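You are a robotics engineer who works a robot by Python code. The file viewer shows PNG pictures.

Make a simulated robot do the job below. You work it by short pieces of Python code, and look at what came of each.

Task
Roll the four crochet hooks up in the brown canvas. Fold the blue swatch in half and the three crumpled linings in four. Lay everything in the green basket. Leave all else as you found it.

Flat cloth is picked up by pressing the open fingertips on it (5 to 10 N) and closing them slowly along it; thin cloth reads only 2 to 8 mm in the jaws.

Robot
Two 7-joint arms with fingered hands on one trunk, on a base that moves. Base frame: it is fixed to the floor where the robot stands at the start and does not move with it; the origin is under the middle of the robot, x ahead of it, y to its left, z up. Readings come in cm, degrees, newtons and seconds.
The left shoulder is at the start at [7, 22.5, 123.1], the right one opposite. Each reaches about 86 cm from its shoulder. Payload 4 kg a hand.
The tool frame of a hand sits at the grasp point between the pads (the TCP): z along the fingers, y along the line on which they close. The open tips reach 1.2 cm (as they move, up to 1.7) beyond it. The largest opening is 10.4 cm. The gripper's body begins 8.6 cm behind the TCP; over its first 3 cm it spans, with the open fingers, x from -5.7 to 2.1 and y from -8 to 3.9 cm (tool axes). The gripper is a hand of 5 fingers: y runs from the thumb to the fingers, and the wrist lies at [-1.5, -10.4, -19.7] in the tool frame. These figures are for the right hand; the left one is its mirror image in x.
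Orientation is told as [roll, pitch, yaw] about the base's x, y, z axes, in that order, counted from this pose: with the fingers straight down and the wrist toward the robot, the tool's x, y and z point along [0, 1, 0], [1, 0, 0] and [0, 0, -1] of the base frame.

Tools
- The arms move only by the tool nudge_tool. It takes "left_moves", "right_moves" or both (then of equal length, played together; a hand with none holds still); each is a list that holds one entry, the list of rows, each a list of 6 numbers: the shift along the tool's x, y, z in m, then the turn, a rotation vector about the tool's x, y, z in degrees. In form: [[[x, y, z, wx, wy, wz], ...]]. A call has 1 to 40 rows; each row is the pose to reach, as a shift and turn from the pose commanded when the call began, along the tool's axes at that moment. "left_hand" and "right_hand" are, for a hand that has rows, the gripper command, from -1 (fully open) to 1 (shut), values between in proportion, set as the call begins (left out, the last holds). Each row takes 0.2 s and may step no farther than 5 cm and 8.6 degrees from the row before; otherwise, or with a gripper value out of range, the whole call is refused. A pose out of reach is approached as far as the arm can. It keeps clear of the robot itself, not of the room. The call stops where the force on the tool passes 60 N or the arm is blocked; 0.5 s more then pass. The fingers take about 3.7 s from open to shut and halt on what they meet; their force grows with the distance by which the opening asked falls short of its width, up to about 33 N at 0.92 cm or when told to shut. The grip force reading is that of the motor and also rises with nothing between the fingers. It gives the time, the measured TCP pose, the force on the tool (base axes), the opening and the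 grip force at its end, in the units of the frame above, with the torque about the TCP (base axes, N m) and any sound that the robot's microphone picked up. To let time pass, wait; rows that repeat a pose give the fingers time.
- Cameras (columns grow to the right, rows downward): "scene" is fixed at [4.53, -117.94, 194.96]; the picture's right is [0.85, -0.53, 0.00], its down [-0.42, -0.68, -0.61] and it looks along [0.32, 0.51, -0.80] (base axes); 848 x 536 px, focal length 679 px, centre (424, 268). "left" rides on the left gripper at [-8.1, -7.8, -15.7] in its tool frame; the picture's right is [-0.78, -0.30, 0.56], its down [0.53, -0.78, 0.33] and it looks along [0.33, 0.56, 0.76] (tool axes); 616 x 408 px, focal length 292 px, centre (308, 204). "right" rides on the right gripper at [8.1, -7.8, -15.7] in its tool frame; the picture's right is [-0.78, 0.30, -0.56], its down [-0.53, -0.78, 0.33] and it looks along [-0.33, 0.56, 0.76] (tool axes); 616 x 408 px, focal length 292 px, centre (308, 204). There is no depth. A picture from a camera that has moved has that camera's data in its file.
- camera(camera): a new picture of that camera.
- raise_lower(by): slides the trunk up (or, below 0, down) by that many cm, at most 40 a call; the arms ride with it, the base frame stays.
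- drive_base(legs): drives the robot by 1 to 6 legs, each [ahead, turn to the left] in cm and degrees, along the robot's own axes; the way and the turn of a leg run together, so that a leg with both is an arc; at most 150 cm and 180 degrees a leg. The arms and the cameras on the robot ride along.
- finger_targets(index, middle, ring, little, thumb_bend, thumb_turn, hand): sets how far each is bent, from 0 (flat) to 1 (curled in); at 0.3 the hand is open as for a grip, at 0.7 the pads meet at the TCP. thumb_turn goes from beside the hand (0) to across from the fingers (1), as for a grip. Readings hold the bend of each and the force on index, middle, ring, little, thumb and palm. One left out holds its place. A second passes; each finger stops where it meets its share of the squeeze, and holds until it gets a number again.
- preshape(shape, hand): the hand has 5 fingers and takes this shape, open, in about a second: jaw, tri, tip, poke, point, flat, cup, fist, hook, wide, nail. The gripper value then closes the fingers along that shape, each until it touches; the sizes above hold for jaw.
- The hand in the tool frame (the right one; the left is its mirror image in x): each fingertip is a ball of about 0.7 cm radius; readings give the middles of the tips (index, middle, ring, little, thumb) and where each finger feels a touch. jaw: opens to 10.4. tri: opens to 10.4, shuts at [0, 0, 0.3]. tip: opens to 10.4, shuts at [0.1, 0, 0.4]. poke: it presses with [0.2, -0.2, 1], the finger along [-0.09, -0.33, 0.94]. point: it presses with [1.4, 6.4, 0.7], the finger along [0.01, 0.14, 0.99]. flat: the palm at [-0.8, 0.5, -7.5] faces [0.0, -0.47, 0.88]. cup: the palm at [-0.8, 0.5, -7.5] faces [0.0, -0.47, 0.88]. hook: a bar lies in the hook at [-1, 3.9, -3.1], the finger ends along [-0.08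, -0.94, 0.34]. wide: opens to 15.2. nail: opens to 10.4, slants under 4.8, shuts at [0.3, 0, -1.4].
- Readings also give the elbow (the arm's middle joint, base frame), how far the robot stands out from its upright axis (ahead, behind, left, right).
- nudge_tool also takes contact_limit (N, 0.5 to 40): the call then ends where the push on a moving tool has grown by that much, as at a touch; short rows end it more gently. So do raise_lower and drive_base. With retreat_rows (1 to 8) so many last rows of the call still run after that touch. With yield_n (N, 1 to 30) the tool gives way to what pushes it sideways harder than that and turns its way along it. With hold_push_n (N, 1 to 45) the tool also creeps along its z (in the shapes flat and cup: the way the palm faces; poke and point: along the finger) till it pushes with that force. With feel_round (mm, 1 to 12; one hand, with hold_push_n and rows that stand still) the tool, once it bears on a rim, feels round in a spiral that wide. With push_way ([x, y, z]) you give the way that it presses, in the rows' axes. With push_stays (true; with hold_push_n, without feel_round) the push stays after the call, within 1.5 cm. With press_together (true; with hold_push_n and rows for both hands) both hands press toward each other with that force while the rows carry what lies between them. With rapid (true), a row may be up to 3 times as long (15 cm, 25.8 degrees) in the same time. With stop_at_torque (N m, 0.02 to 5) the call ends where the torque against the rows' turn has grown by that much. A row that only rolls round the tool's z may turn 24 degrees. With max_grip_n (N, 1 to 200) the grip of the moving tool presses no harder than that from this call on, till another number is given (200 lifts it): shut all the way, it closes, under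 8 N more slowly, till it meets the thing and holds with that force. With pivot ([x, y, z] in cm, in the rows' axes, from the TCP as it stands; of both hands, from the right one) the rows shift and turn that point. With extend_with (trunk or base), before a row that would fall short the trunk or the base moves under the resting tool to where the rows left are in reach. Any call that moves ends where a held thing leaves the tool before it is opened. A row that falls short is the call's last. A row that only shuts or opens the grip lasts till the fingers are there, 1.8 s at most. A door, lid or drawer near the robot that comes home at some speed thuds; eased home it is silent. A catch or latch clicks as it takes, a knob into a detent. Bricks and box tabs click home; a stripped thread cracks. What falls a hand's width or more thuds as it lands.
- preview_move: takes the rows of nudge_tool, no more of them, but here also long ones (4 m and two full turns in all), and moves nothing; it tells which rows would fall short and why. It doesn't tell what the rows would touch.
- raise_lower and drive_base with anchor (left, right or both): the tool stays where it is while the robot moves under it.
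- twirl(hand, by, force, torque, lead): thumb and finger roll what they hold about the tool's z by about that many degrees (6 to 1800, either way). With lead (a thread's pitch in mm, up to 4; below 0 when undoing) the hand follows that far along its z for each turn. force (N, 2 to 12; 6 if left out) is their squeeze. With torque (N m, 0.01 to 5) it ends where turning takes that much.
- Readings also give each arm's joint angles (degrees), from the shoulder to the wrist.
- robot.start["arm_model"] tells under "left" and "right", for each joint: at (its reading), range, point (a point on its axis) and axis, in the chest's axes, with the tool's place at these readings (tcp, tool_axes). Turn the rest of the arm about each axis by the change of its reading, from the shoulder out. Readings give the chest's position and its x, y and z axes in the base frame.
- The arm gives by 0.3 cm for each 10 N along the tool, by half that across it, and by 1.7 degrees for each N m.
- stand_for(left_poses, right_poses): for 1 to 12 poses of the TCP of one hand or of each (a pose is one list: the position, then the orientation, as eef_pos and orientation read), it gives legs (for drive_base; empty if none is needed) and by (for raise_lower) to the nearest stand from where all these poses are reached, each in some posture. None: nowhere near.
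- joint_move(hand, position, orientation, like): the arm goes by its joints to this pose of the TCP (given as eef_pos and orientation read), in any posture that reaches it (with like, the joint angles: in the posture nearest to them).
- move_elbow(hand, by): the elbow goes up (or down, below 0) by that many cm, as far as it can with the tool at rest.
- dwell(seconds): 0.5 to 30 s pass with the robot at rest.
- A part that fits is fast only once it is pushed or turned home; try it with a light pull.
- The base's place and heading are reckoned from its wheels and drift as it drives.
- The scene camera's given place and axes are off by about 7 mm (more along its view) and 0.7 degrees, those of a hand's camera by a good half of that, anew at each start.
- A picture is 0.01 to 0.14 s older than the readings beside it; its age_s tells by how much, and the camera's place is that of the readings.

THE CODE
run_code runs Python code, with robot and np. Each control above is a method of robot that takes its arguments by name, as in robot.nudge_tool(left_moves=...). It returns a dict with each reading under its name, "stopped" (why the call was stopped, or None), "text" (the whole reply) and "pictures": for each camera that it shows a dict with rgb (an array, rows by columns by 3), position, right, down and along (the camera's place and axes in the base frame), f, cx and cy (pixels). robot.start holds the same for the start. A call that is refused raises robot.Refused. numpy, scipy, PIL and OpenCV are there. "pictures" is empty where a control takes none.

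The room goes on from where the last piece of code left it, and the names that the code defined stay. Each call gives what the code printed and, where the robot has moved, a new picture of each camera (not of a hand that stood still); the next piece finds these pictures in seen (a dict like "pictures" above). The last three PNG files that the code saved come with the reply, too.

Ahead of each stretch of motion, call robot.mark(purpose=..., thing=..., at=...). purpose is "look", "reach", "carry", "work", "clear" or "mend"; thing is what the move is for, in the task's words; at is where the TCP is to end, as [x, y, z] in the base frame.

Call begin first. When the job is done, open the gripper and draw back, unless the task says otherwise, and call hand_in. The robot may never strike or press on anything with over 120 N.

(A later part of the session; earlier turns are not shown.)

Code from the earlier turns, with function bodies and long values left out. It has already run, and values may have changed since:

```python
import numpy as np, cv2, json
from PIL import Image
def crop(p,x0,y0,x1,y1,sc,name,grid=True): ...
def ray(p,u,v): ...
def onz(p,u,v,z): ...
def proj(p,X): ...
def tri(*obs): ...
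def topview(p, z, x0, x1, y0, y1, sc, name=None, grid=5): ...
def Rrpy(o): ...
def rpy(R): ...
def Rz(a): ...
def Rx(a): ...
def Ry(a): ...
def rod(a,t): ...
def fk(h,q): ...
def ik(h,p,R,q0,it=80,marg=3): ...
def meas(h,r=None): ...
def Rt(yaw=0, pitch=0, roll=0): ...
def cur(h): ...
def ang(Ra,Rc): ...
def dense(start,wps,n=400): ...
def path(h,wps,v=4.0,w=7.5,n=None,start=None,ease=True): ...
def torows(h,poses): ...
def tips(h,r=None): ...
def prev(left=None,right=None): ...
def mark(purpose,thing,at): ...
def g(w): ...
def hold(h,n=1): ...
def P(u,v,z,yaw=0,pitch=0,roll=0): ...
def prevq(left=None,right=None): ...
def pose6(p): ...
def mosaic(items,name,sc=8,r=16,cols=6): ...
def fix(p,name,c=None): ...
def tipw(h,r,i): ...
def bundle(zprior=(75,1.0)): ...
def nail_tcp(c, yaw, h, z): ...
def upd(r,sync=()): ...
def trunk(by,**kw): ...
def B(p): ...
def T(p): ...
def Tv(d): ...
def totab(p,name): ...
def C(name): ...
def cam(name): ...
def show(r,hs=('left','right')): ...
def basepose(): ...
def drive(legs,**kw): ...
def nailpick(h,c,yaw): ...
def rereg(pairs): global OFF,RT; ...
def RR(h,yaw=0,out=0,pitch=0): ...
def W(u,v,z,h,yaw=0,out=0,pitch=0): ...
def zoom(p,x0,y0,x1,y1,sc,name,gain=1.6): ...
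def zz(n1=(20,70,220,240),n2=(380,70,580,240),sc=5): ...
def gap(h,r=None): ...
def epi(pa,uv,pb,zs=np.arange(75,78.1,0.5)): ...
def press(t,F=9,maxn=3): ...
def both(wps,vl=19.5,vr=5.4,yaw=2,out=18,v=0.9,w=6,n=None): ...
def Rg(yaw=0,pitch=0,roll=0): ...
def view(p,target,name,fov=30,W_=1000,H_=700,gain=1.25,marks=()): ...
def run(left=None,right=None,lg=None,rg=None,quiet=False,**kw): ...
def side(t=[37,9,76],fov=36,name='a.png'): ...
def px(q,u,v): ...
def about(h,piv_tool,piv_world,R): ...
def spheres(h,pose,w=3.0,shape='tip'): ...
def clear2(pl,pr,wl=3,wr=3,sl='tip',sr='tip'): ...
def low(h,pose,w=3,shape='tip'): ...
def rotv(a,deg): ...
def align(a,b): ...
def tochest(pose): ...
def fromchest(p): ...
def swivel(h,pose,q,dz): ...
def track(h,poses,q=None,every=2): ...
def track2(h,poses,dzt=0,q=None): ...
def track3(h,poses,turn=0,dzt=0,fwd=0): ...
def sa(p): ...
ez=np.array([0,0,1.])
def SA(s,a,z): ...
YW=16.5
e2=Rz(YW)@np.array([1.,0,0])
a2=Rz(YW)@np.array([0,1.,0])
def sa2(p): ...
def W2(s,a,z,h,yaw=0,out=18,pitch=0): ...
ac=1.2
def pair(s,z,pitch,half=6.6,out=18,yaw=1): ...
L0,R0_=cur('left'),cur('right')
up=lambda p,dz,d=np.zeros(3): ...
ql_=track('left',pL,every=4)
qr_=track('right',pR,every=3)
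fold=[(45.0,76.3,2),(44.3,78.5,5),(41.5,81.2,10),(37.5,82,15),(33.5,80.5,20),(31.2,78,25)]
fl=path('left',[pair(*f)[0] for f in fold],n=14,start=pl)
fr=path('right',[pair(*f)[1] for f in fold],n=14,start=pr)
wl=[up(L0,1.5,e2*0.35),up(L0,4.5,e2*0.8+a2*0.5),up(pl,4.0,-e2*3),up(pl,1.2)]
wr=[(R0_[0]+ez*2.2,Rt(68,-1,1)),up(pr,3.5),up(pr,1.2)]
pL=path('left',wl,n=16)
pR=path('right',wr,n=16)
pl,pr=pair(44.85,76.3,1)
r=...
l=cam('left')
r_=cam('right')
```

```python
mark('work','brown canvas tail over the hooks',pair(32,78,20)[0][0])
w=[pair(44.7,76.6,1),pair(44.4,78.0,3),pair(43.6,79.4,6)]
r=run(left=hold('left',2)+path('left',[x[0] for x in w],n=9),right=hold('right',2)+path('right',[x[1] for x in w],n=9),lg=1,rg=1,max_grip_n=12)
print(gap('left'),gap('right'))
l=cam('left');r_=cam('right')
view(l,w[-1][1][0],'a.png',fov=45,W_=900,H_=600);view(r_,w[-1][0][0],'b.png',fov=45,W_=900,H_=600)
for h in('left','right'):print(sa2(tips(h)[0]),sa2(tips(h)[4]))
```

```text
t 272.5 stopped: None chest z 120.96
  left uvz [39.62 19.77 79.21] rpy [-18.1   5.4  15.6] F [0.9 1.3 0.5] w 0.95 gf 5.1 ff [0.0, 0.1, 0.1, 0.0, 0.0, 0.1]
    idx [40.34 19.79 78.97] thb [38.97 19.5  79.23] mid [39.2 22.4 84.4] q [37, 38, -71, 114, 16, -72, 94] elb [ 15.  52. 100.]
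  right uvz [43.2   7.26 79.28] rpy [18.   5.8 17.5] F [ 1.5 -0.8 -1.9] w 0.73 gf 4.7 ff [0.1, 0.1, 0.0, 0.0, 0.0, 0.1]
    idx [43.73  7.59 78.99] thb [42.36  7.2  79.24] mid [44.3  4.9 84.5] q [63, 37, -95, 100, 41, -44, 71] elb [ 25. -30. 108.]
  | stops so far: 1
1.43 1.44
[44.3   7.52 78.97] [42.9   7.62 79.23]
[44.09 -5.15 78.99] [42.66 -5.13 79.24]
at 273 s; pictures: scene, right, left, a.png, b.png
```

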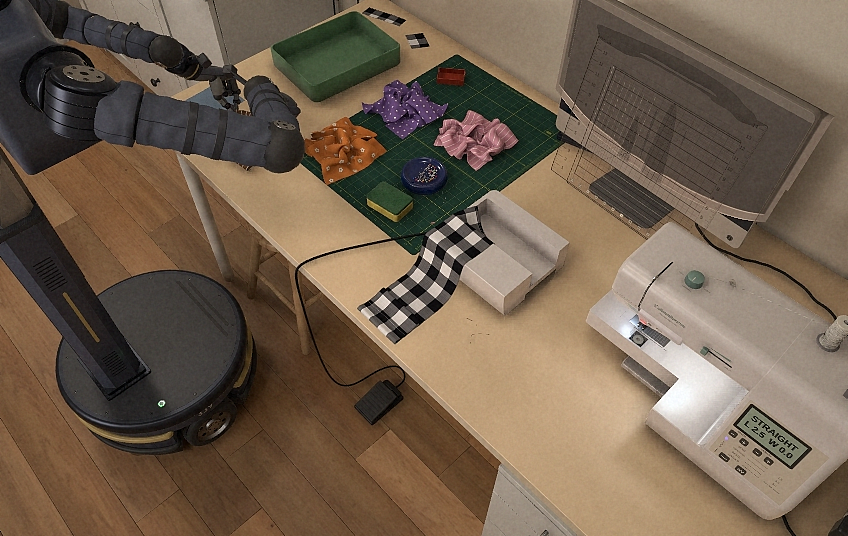

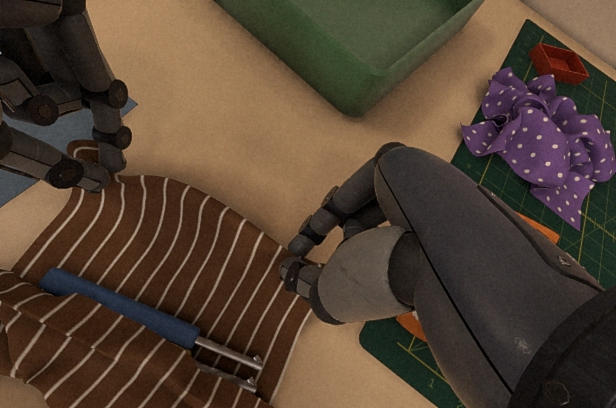

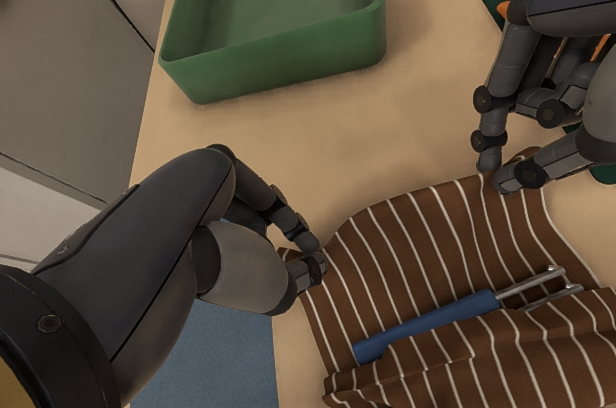

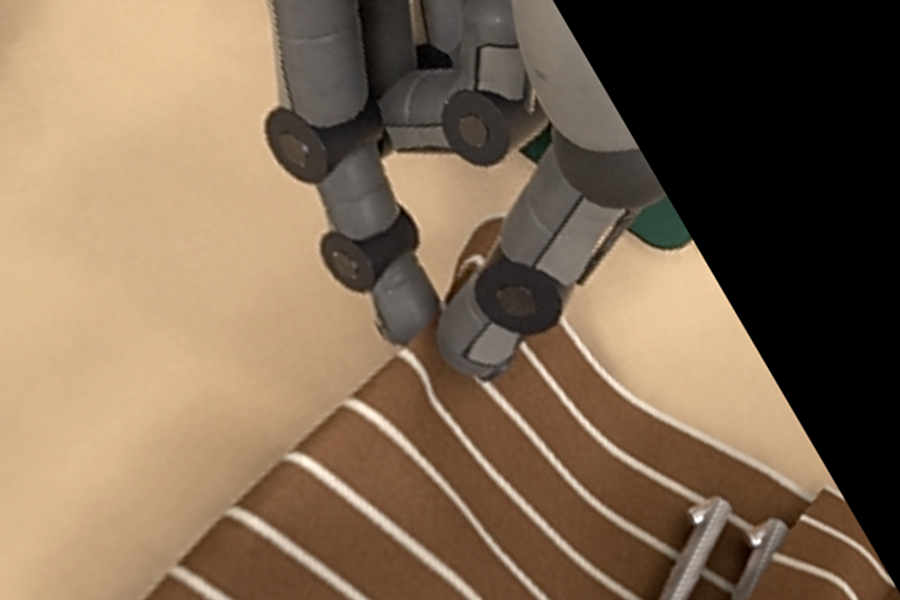

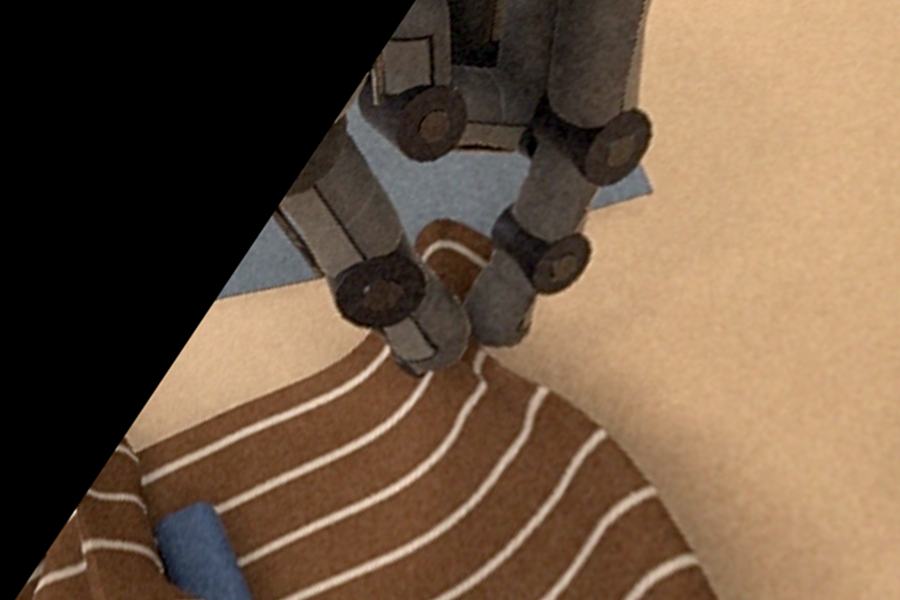

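```python
fold=[(41.3,81.6,4),(38.2,82.6,-2),(34.8,82.0,-9),(32.8,80.4,-15)]
fl=path('left',[pair(*f,half=6.7)[0] for f in fold],n=15);fr=path('right',[pair(*f,half=6.7)[1] for f in fold],n=15)
print([clear2(a,b,0,0)[0] for a,b in zip(fl,fr)])
track('left',fl,every=5);track('right',fr,every=5)
r=run(left=fl,right=fr,lg=1,rg=1,max_grip_n=12)
print(gap('left'),gap('right'))
l=cam('left');r_=cam('right')
Image.fromarray(l['rgb']).resize((1232,816),Image.BICUBIC).save('l.png')
Image.fromarray(r_['rgb']).resize((1232,816),Image.BICUBIC).save('r.png')
for h in('left','right'):print(sa2(tips(h)[0]),sa2(tips(h)[4]))
```

```text
[1.4, 1.5, 1.6, 1.7, 1.8, 1.8, 1.7, 1.7, 1.7, 1.7, 1.7, 1.7, 1.7, 1.7, 1.7]
0 [ 37  38 -70 114  17 -72  94] err 0.0 elb(chest) [ 24.  41. -21.] wr [ 37.  13. -22.]
5 [ 35  39 -73 125   7 -80  98] err 0.0 elb(chest) [ 23.  42. -22.] wr [ 31.  12. -20.]
10 [ 28  37 -81 130 -15 -87 103] err 0.0 elb(chest) [ 20.  41. -24.] wr [ 24.  10. -23.]
14 [ 24  36 -86 128 -28 -88 105] err 0.0 elb(chest) [ 18.  40. -26.] wr [ 20.   9. -26.]
0 [ 63  38 -95 101  42 -44  71] err 0.0 elb(chest) [ 31. -41. -13.] wr [ 44. -14. -22.]
5 [ 60  45 -93 114  29 -47  79] err 0.0 elb(chest) [ 28. -44. -13.] wr [ 39. -16. -20.]
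10 [ 48  51 -91 125   4 -48  89] err 0.0 elb(chest) [ 23. -47. -15.] wr [ 31. -18. -23.]
14 [ 39  53 -90 125 -13 -46  95] err 0.0 elb(chest) [ 20. -48. -17.] wr [ 28. -19. -26.]
t 276.0 stopped: None chest z 120.99
  left uvz [29.21 16.82 80.42] rpy [-17.8 -15.4  15.7] F [0.5 0.5 0.7] w 0.95 gf 5.5 ff [0.0, 0.0, 0.1, 0.1, 0.1, 0.0]
    idx [29.97 16.85 80.44] thb [28.59 16.55 80.19] mid [26.9 18.9 85.4] q [24, 35, -87, 128, -29, -88, 106] elb [10. 51. 95.]
  right uvz [33.06  4.09 80.35] rpy [ 17.6 -15.   17.6] F [ 1.   1.6 -2.5] w 0.73 gf 5.6 ff [0.1, 0.1, 0.0, 0.0, 0.0, 0.0]
    idx [33.65  4.44 80.3 ] thb [32.28  4.05 80.02] mid [32.3  1.2 85.4] q [38, 53, -89, 125, -13, -46, 94] elb [ 15. -37. 104.]
  | stops so far: 1
1.43 1.44
[33.52  7.65 80.44] [32.12  7.75 80.19]
[33.52 -5.3  80.3 ] [32.1  -5.29 80.02]
at 276 s; pictures: scene, right, left, l.png, r.png
```

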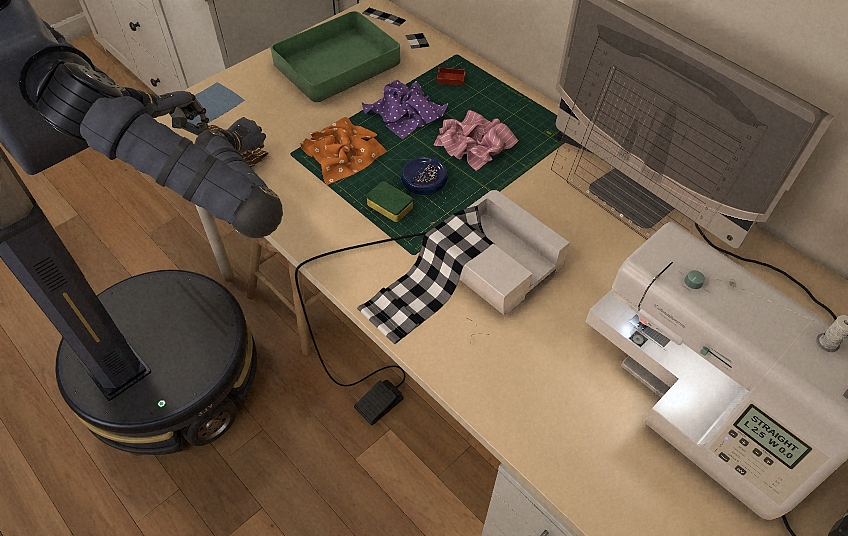

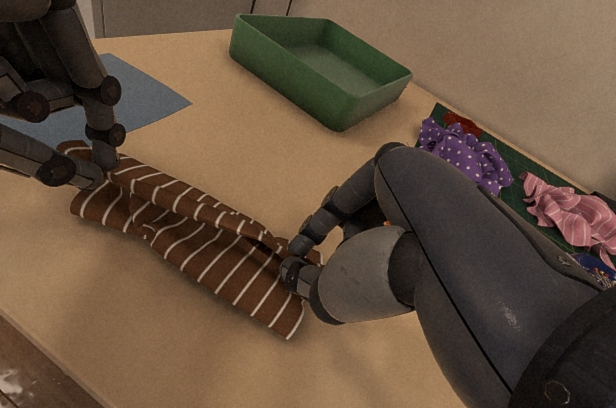

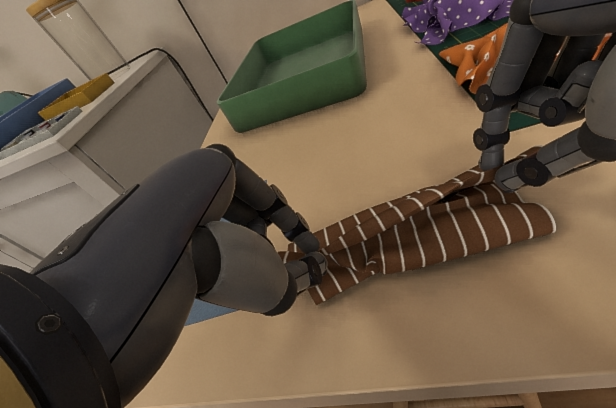

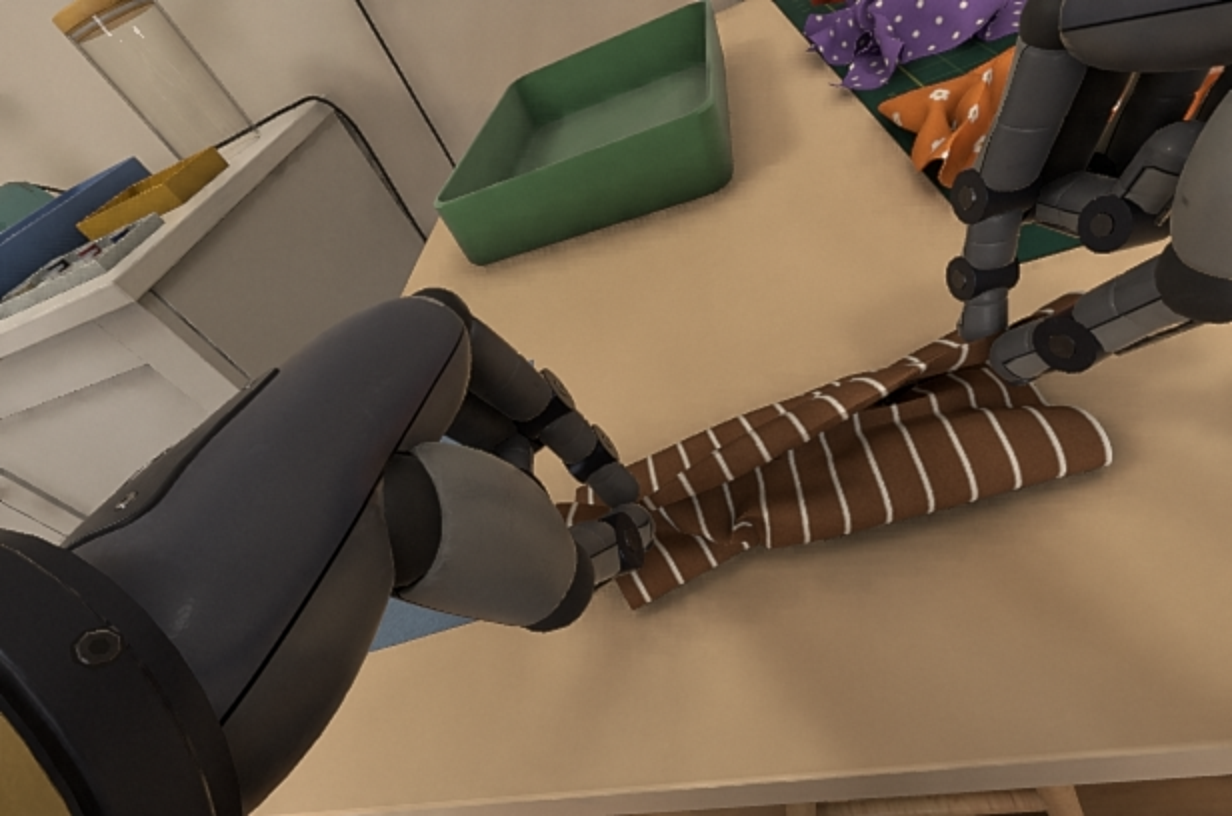

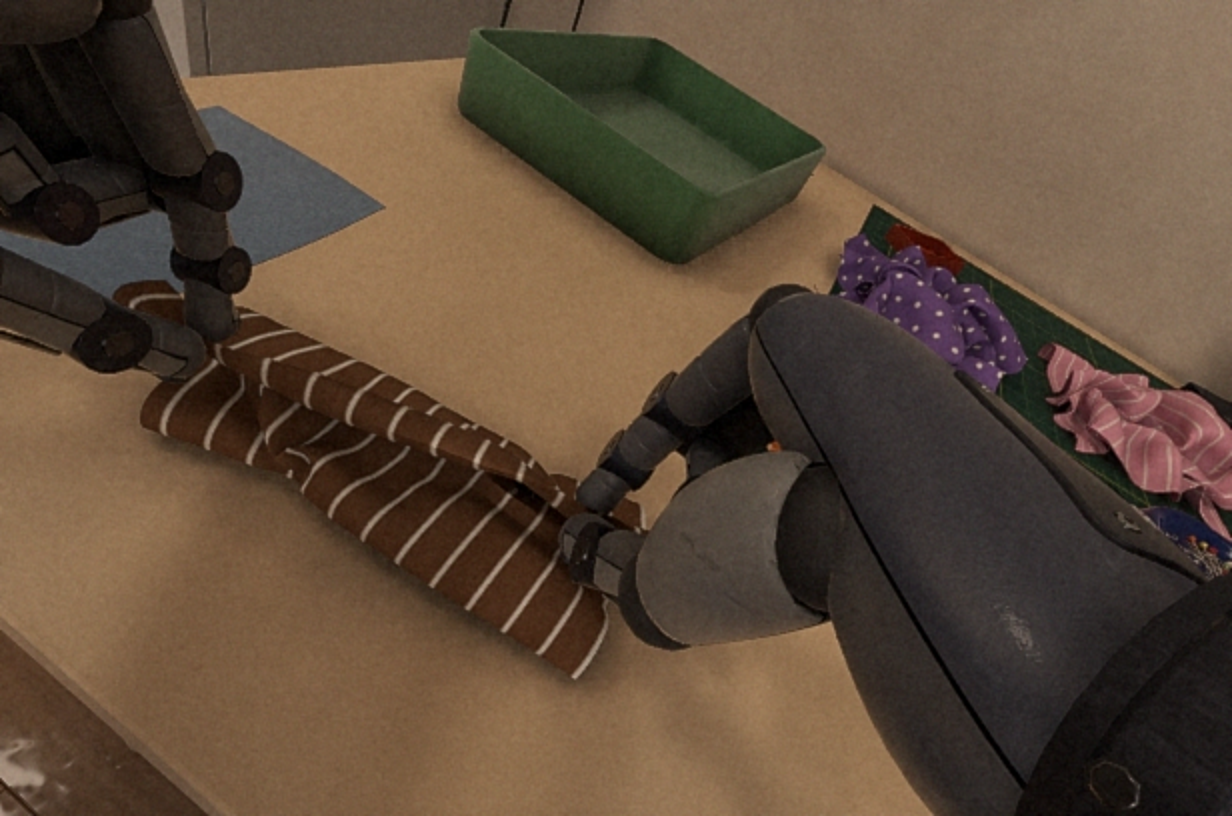

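```python
def top2(p,z,s0,s1,a0,a1,sc,name,grid=2,yw=None):
    q=dict(p);M=Rz(-(YW if yw is None else yw))
    for k in('position','right','down','along'):q[k]=M@p[k]
    return topview(q,z,s0,s1,a0,a1,sc,name,grid)
top2(l,75.8,24,44,-12,14,36,'a.png')
fold=[(31.7,79.2,-18),(31.1,78.2,-20)]
fl=path('left',[pair(*f,half=6.7)[0] for f in fold],n=6);fr=path('right',[pair(*f,half=6.7)[1] for f in fold],n=6)
r=run(left=fl,right=fr,lg=1,rg=1,max_grip_n=12)
l=cam('left');r_=cam('right')
top2(l,75.8,24,44,-12,14,36,'a.png')
c=e2*33.5+a2*1.2+ez*76.5
view(l,c,'b.png',fov=65,W_=1200,H_=600);view(r_,c,'c.png',fov=65,W_=1200,H_=600)
for h in('left','right'):print(sa2(tips(h)[0]),sa2(tips(h)[4]))
```

```text
t 277.5 stopped: None chest z 120.94
  left uvz [27.54 16.35 78.17] rpy [-17.3 -20.2  15.5] F [0.6 1.5 1.1] w 0.95 gf 5.4 ff [0.0, 0.1, 0.0, 0.0, 0.0, 0.0]
    idx [28.3  16.38 78.25] thb [26.95 16.09 77.89] mid [24.9 18.3 83. ] q [20, 34, -91, 123, -40, -88, 109] elb [ 9. 50. 94.]
  right uvz [31.46  3.6  78.16] rpy [ 17.7 -19.8  17.6] F [ 1.7  0.4 -1.5] w 0.73 gf 5.1 ff [0.0, 0.0, 0.0, 0.0, 0.0, 0.1]
    idx [32.05  3.95 78.16] thb [30.71  3.57 77.77] mid [30.4  0.6 83. ] q [31, 53, -89, 123, -30, -44, 102] elb [ 12. -37. 103.]
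  | stops so far: 1
[31.78  7.67 78.25] [30.41  7.78 77.89]
[31.85 -5.31 78.16] [30.47 -5.3  77.77]
at 278 s; pictures: scene, right, left, a.png, b.png, c.png
```

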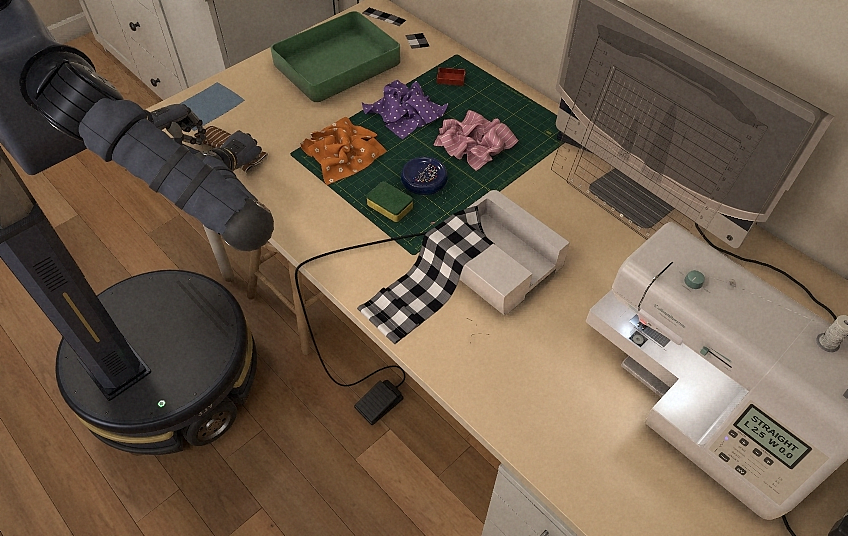

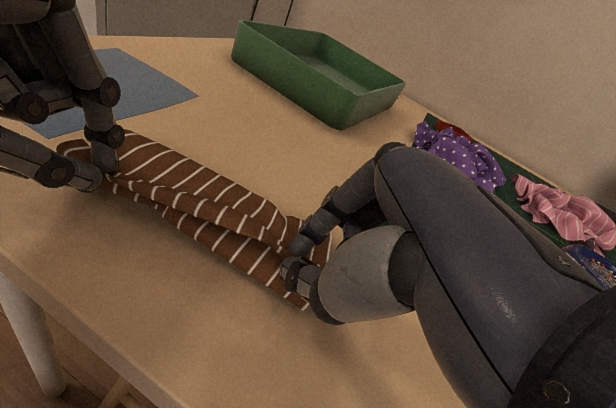

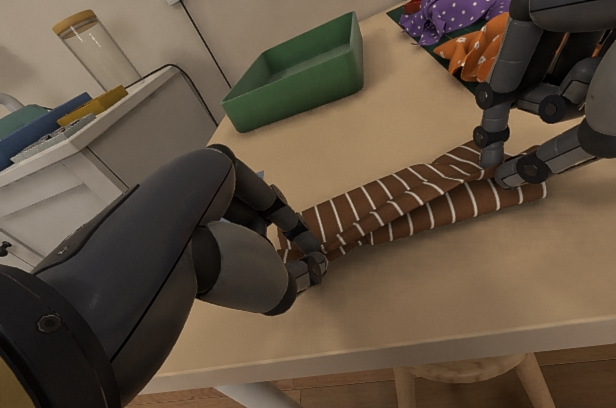

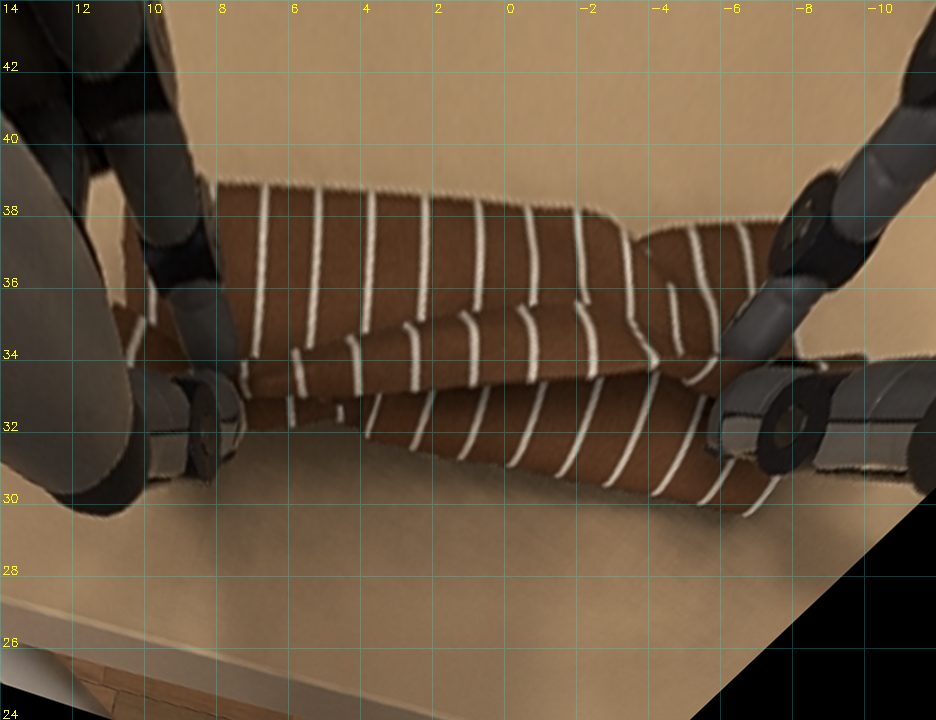

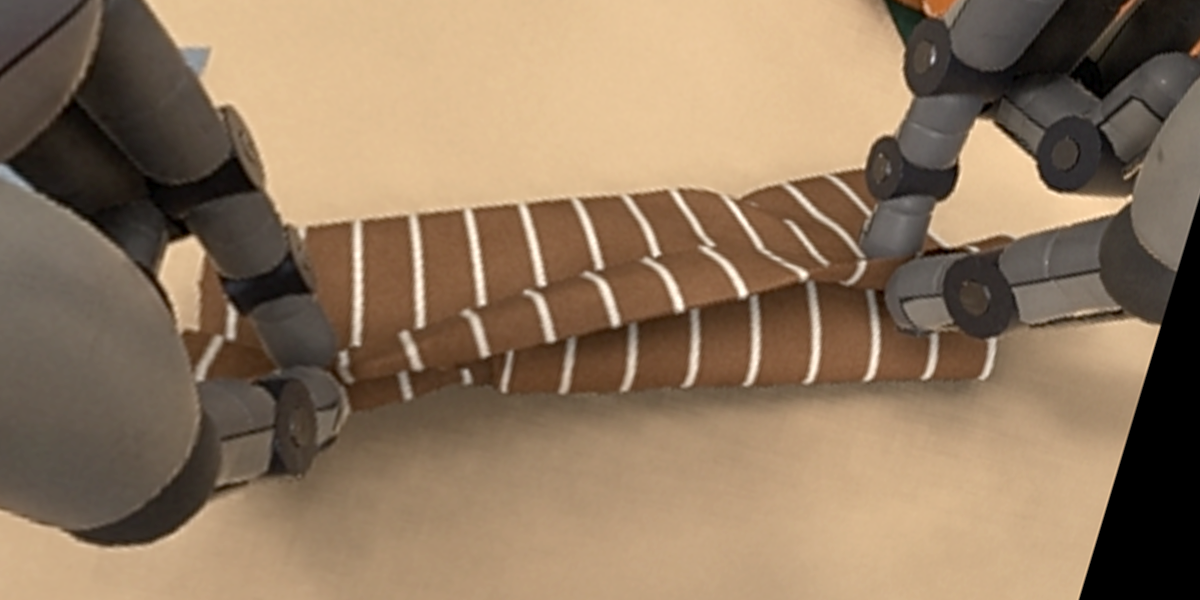

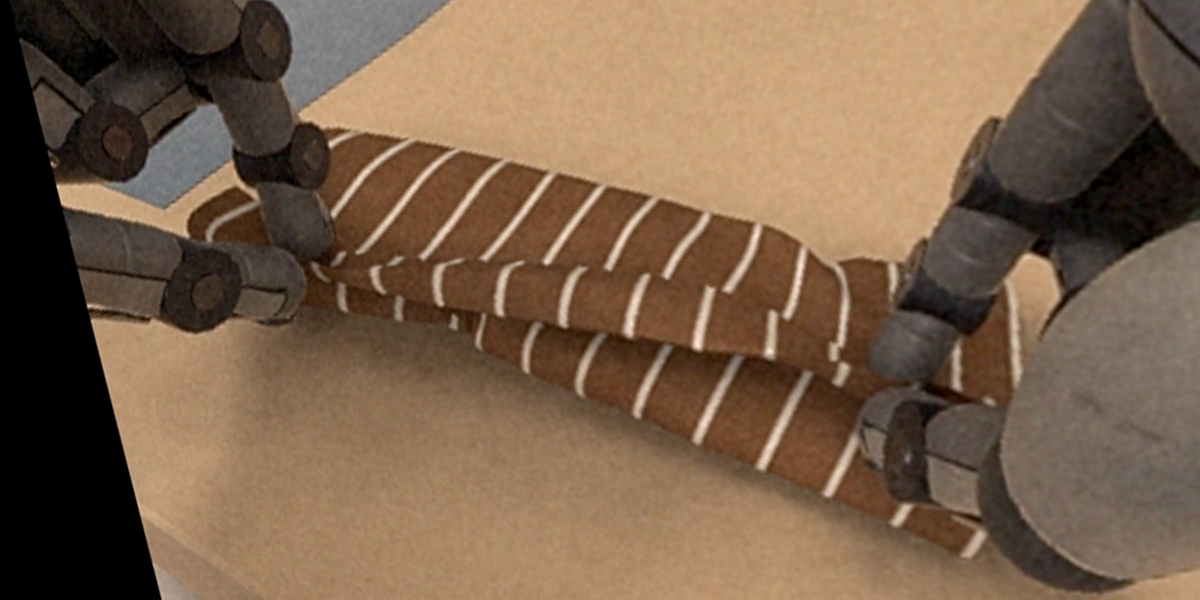

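```python
tl=pair(30.0,77.3,-20,half=6.7)[0];tr=pair(30.2,77.7,-20,half=6.7)[1]
r=run(left=path('left',[tl],n=5),right=path('right',[tr],n=5),lg=1,rg=1,max_grip_n=12)
l=cam('left');r_=cam('right')
top2(l,76.3,24,44,-12,14,36,'a.png')
c=e2*33+a2*1.2+ez*76.5
ql=view(l,c,'b.png',fov=65,W_=1200,H_=600);qr=view(r_,c,'c.png',fov=65,W_=1200,H_=600)
for h in('left','right'):print(sa2(tips(h)[0]),sa2(tips(h)[4]))
```

```text
t 278.9 stopped: None chest z 121.02
  left uvz [26.48 16.05 77.24] rpy [-17.3 -20.1  15.5] F [1.3 1.4 0.5] w 0.95 gf 5.6 ff [0.1, 0.0, 0.0, 0.1, 0.0, 0.0]
    idx [27.24 16.08 77.32] thb [25.89 15.8  76.96] mid [23.8 18.  82.1] q [20, 33, -93, 122, -41, -89, 110] elb [ 8. 50. 94.]
  right uvz [30.56  3.3  77.7 ] rpy [ 17.6 -19.8  17.6] F [ 1.8  0.7 -1.2] w 0.73 gf 5.2 ff [0.0, 0.0, 0.1, 0.0, 0.0, 0.1]
    idx [31.15  3.65 77.7 ] thb [29.82  3.28 77.31] mid [29.5  0.3 82.6] q [29, 54, -89, 123, -32, -44, 104] elb [ 12. -37. 103.]
  | stops so far: 1
[30.68  7.69 77.32] [29.31  7.79 76.96]
[30.91 -5.34 77.7 ] [29.52 -5.33 77.31]
at 279 s; pictures: scene, right, left, a.png, b.png, c.png
```

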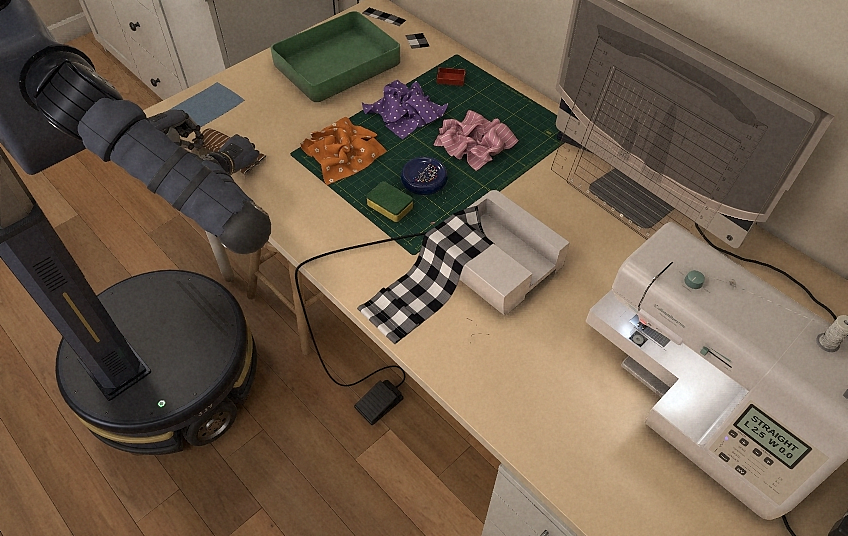

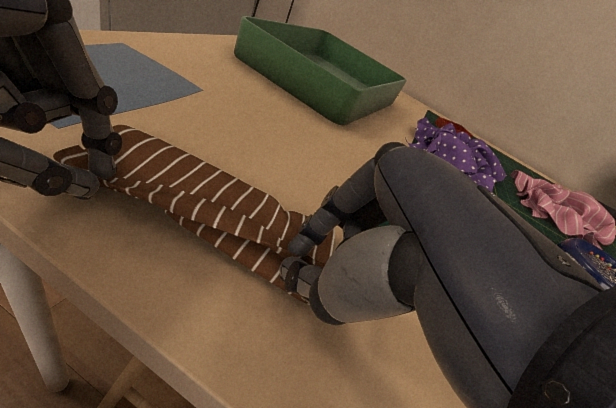

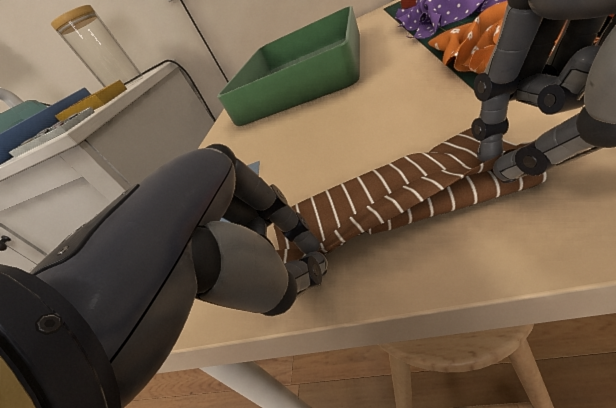

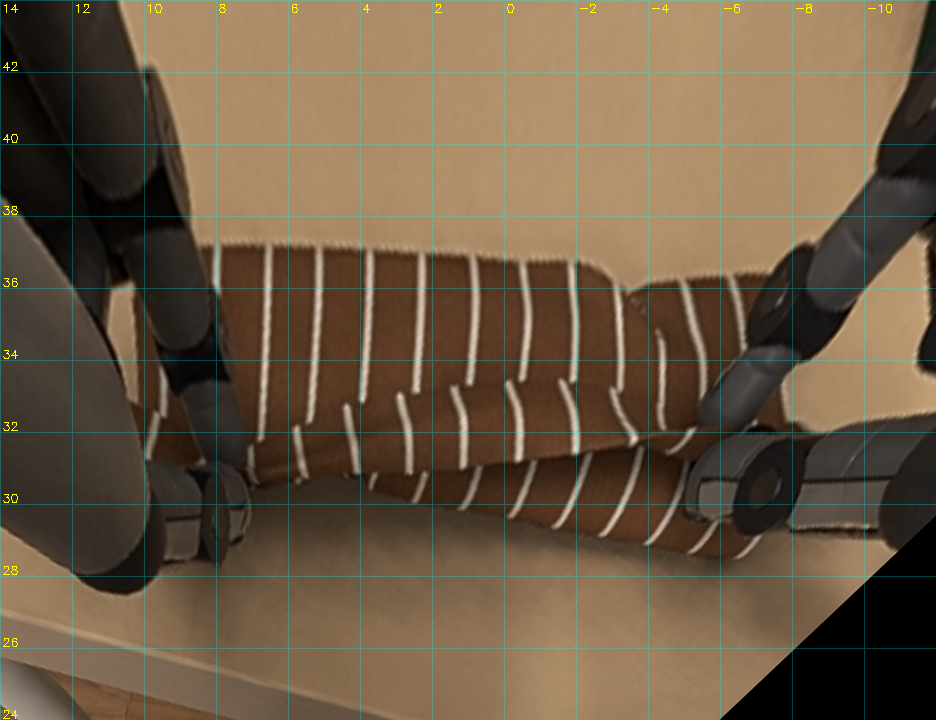

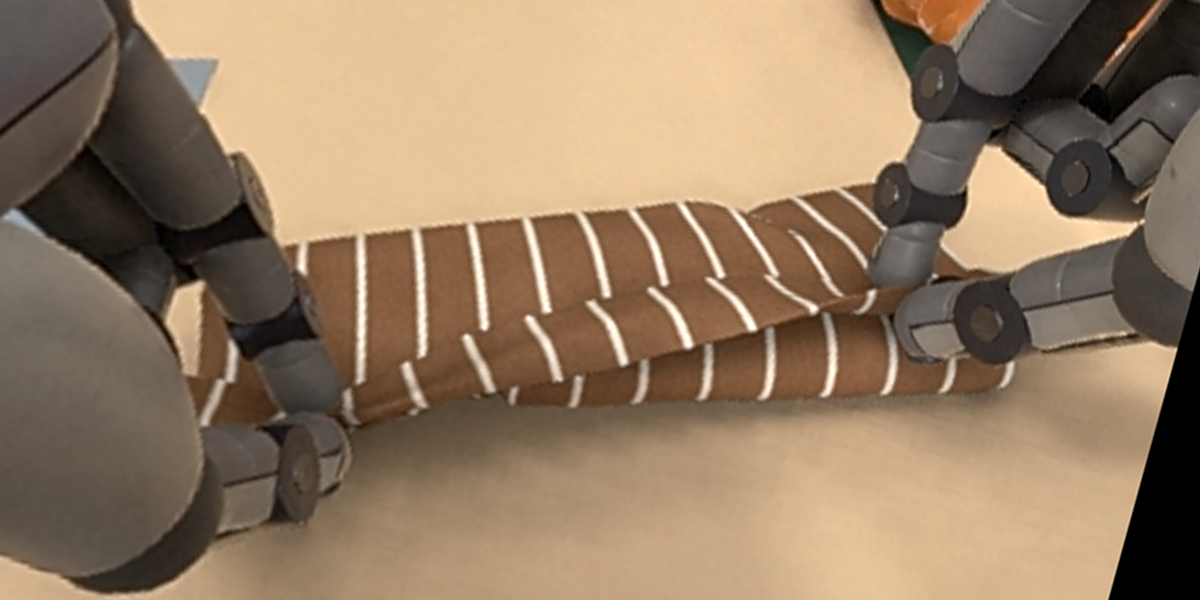

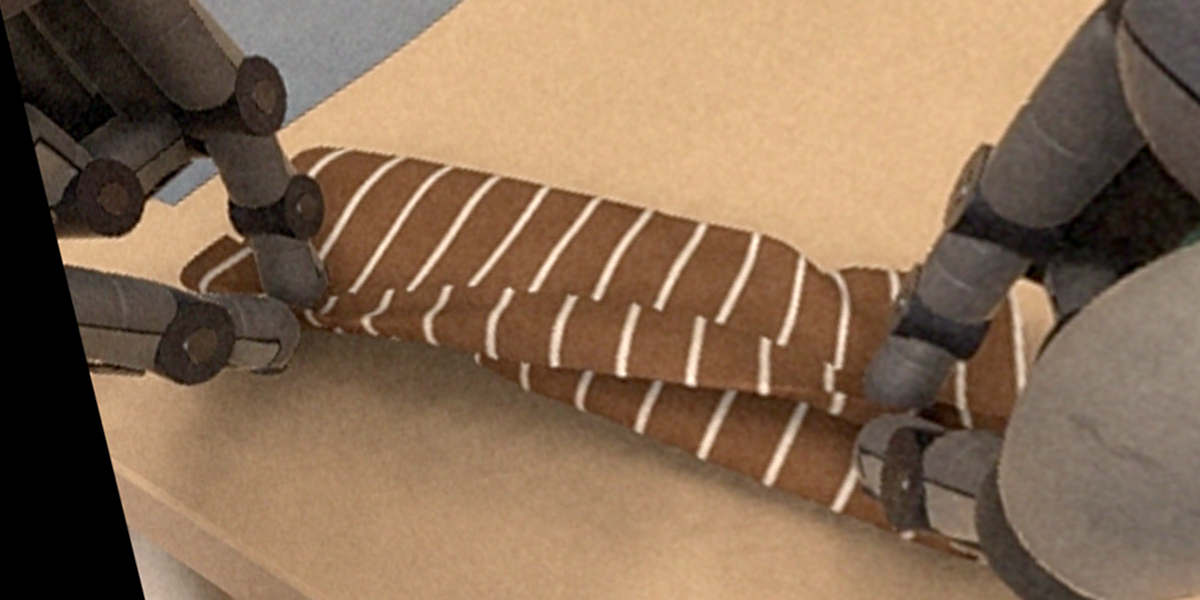

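```python
tl=pair(30.6,80.5,-14,half=6.8)[0];tr=pair(30.8,80.7,-14,half=6.8)[1]
mark('clear','brown canvas',tl[0])
r=run(left=hold('left',3)+path('left',[tl],n=6),right=hold('right',3)+path('right',[tr],n=6),lg=g(4),rg=g(4),max_grip_n=20)
l=cam('left');r_=cam('right')
top2(l,76.8,24,44,-12,14,36,'a.png')
c=e2*33+a2*1.2+ez*76.5
ql=view(l,c,'b.png',fov=65,W_=1200,H_=600);qr=view(r_,c,'c.png',fov=65,W_=1200,H_=600)
```

```text
t 281.9 stopped: None chest z 121.02
  left uvz [27.01 16.32 80.5 ] rpy [-17.7 -14.2  15.6] F [ 1.4  0.6 -0.5] w 4.16 gf 0.1 ff [0.1, 0.0, 0.0, 0.1, 0.0, 0.0]
    idx [29.68 16.92 80.77] thb [24.47 15.51 79.51] mid [25.1 18.1 84.5] q [22, 35, -88, 129, -30, -90, 105] elb [ 9. 51. 95.]
  right uvz [31.16  3.41 80.64] rpy [ 17.8 -14.3  17.5] F [ 0.7 -0.5 -1.1] w 4.0 gf 0.1 ff [0.0, 0.0, 0.0, 0.1, 0.0, 0.0]
    idx [33.73  4.3  80.93] thb [28.63  2.68 79.69] mid [30.5  0.8 84.6] q [37, 55, -90, 128, -15, -47, 95] elb [ 14. -37. 105.]
  | stops so far: 1
at 282 s; pictures: scene, right, left, a.png, b.png, c.png
```

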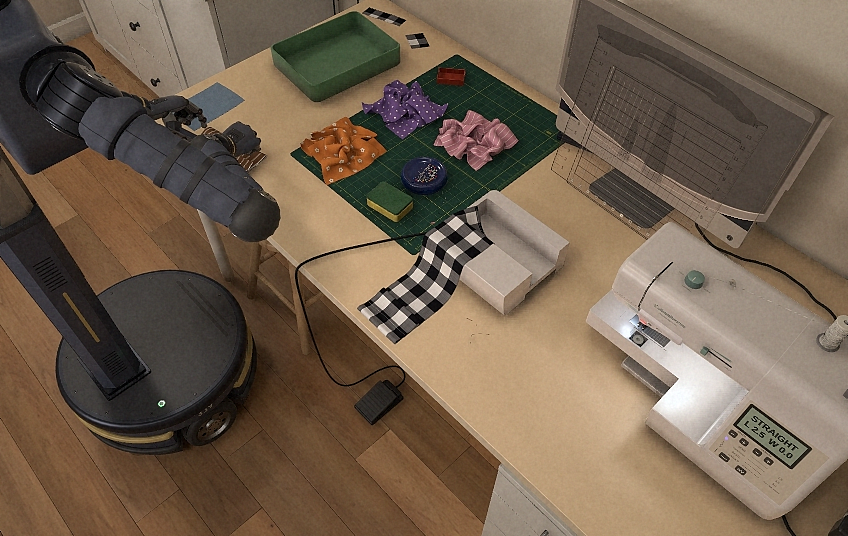

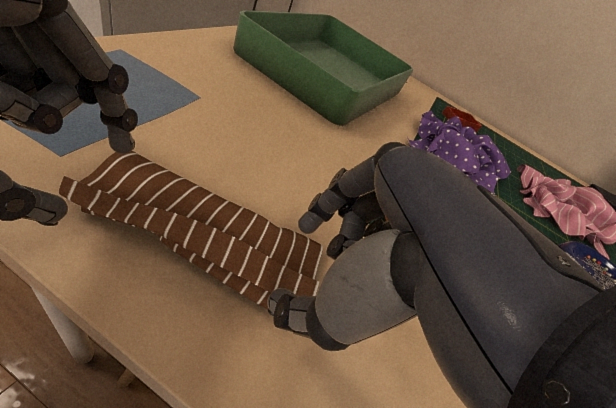

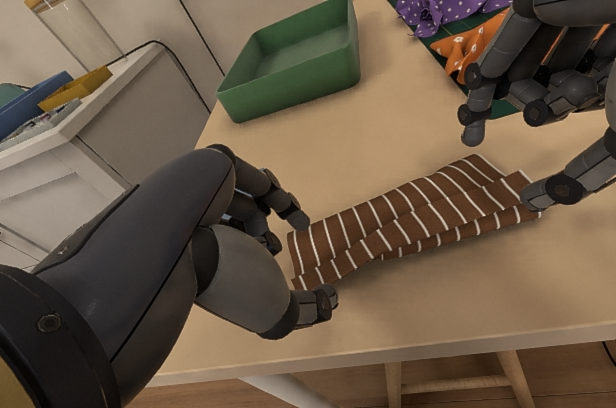

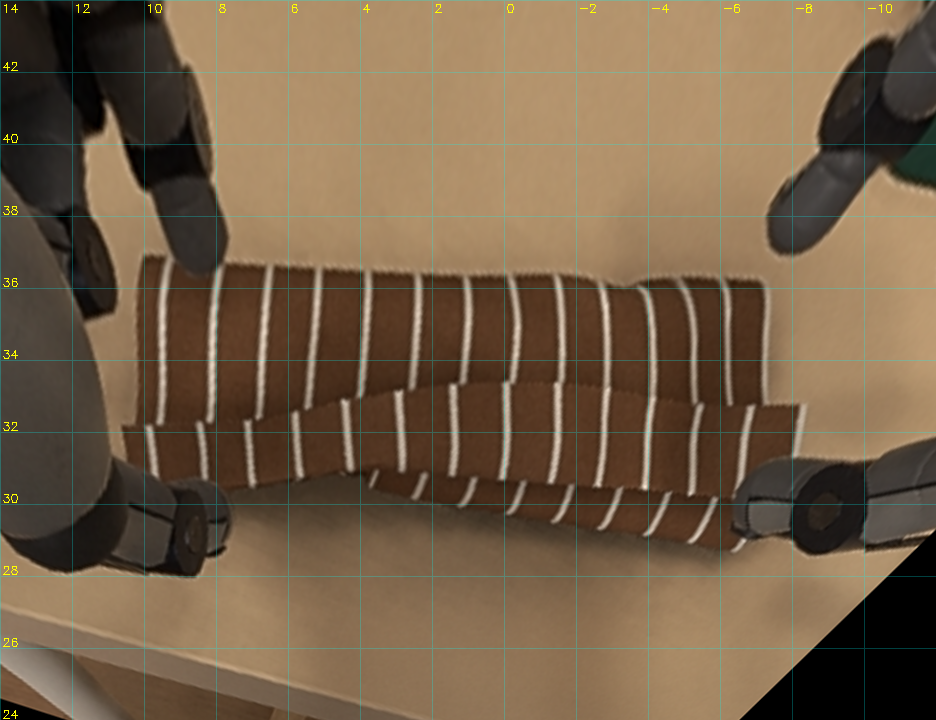

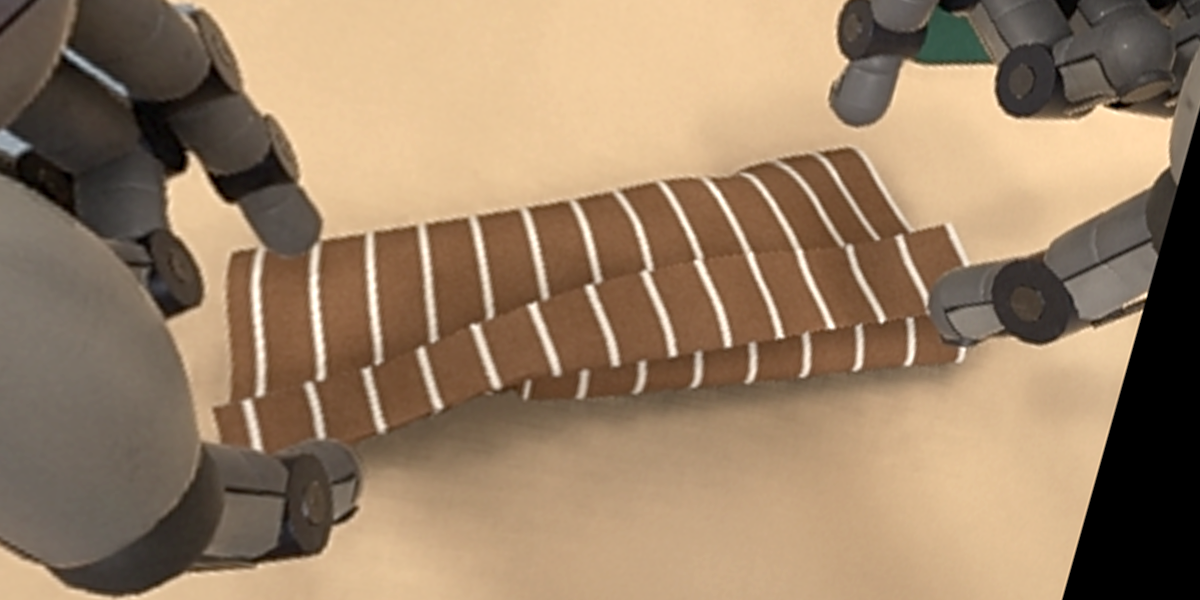

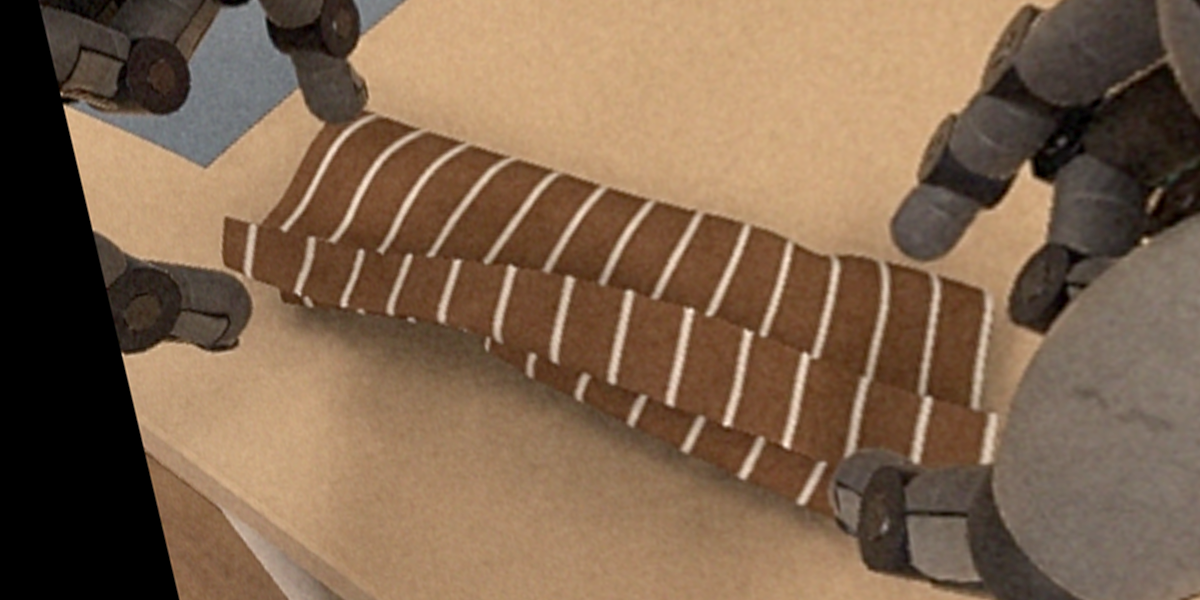

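```python
A=[(248,401),(312,382),(369,367),(422,347),(475,325),(532,303),(591,285),(646,270),(699,260),(748,254),(800,249),(849,244),(900,234),(946,224)]
Bq=[(252,224),(311,238),(360,250),(408,255),(457,260),(512,266),(569,278),(630,291),(690,308),(749,332),(806,353),(864,378),(928,398),(992,414)]
A2=[(258,450),(322,437),(383,431),(437,410),(498,387),(555,375),(615,364),(672,357),(729,347),(780,337),(830,328),(883,322)]
B2=[(248,277),(300,294),(345,305),(392,314),(443,323),(500,340),(556,361),(615,383),(672,404),(730,425),(789,447),(850,456)]
for i in range(14):
    X,e=tri((ql,*A[i]),(qr,*Bq[i]));t=''
    if i<12:
        Y,e2_=tri((ql,*A2[i]),(qr,*B2[i]));t=(sa2(Y),e2_[0])
    print(sa2(X),e[0],t)
A3=[(258,250),(317,243),(370,233),(423,225),(474,217),(526,208),(576,201),(620,192),(663,182),(707,178)]
B3=[(372,115),(424,131),(467,145),(514,158),(557,173),(604,188),(653,202),(700,213),(748,226),(790,243)]
for a,b in zip(A3,B3):
    X,e=tri((ql,*a),(qr,*b));print('front',sa2(X),e[0])
print(sa2(l['position']),sa2(r_['position']))
```

```text
[31.34  9.55 77.93] 0.03 (array([30.73,  9.68, 76.7 ]), 0.08)
[31.71  8.24 77.55] 0.0 (array([30.82,  8.32, 76.48]), 0.08)
[31.82  6.97 77.47] 0.0 (array([30.67,  6.99, 76.6 ]), 0.04)
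[31.95  5.73 77.6 ] 0.01 (array([30.75,  5.7 , 76.77]), 0.01)
[32.05  4.45 77.83] 0.0 (array([30.67,  4.25, 77.19]), 0.01)
[32.16  3.07 78.05] 0.0 (array([30.81,  2.91, 76.94]), 0.0)
[32.16  1.65 78.21] 0.02 (array([30.73,  1.47, 76.91]), 0.01)
[32.35  0.25 78.09] 0.01 (array([3.075e+01, 5.000e-02, 7.664e+01]), 0.01)
[32.48 -1.14 77.88] 0.0 (array([30.63, -1.35, 76.69]), 0.0)
[32.63 -2.54 77.44] 0.04 (array([30.64, -2.7 , 76.54]), 0.01)
[32.51 -3.89 77.38] 0.02 (array([30.65, -4.08, 76.37]), 0.03)
[32.45 -5.26 77.18] 0.04 (array([30.58, -5.39, 76.52]), 0.15)
[32.42 -6.68 77.16] 0.05 
[32.52 -8.08 77.06] 0.03 
front [36.7   9.33 76.93] 0.03
front [36.97  7.91 76.51] 0.05
front [36.83  6.5  76.57] 0.02
front [36.85  5.09 76.49] 0.04
front [36.63  3.72 76.6 ] 0.01
front [36.46  2.3  76.68] 0.0
front [36.43  0.92 76.63] 0.02
front [36.51 -0.36 76.57] 0.03
front [36.59 -1.66 76.49] 0.0
front [36.24 -2.83 76.65] 0.01
[18.77  5.23 95.13] [19.78 -3.43 95.02]
at 282 s; pictures: none, as the robot has not moved
```

```python
import matplotlib
print(matplotlib.__version__)
```

```text
Traceback (most recent call last):
  File "code101", line 1, in <module>
    import matplotlib
ModuleNotFoundError: No module named 'matplotlib'
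at 282 s; pictures: none, as the robot has not moved
```

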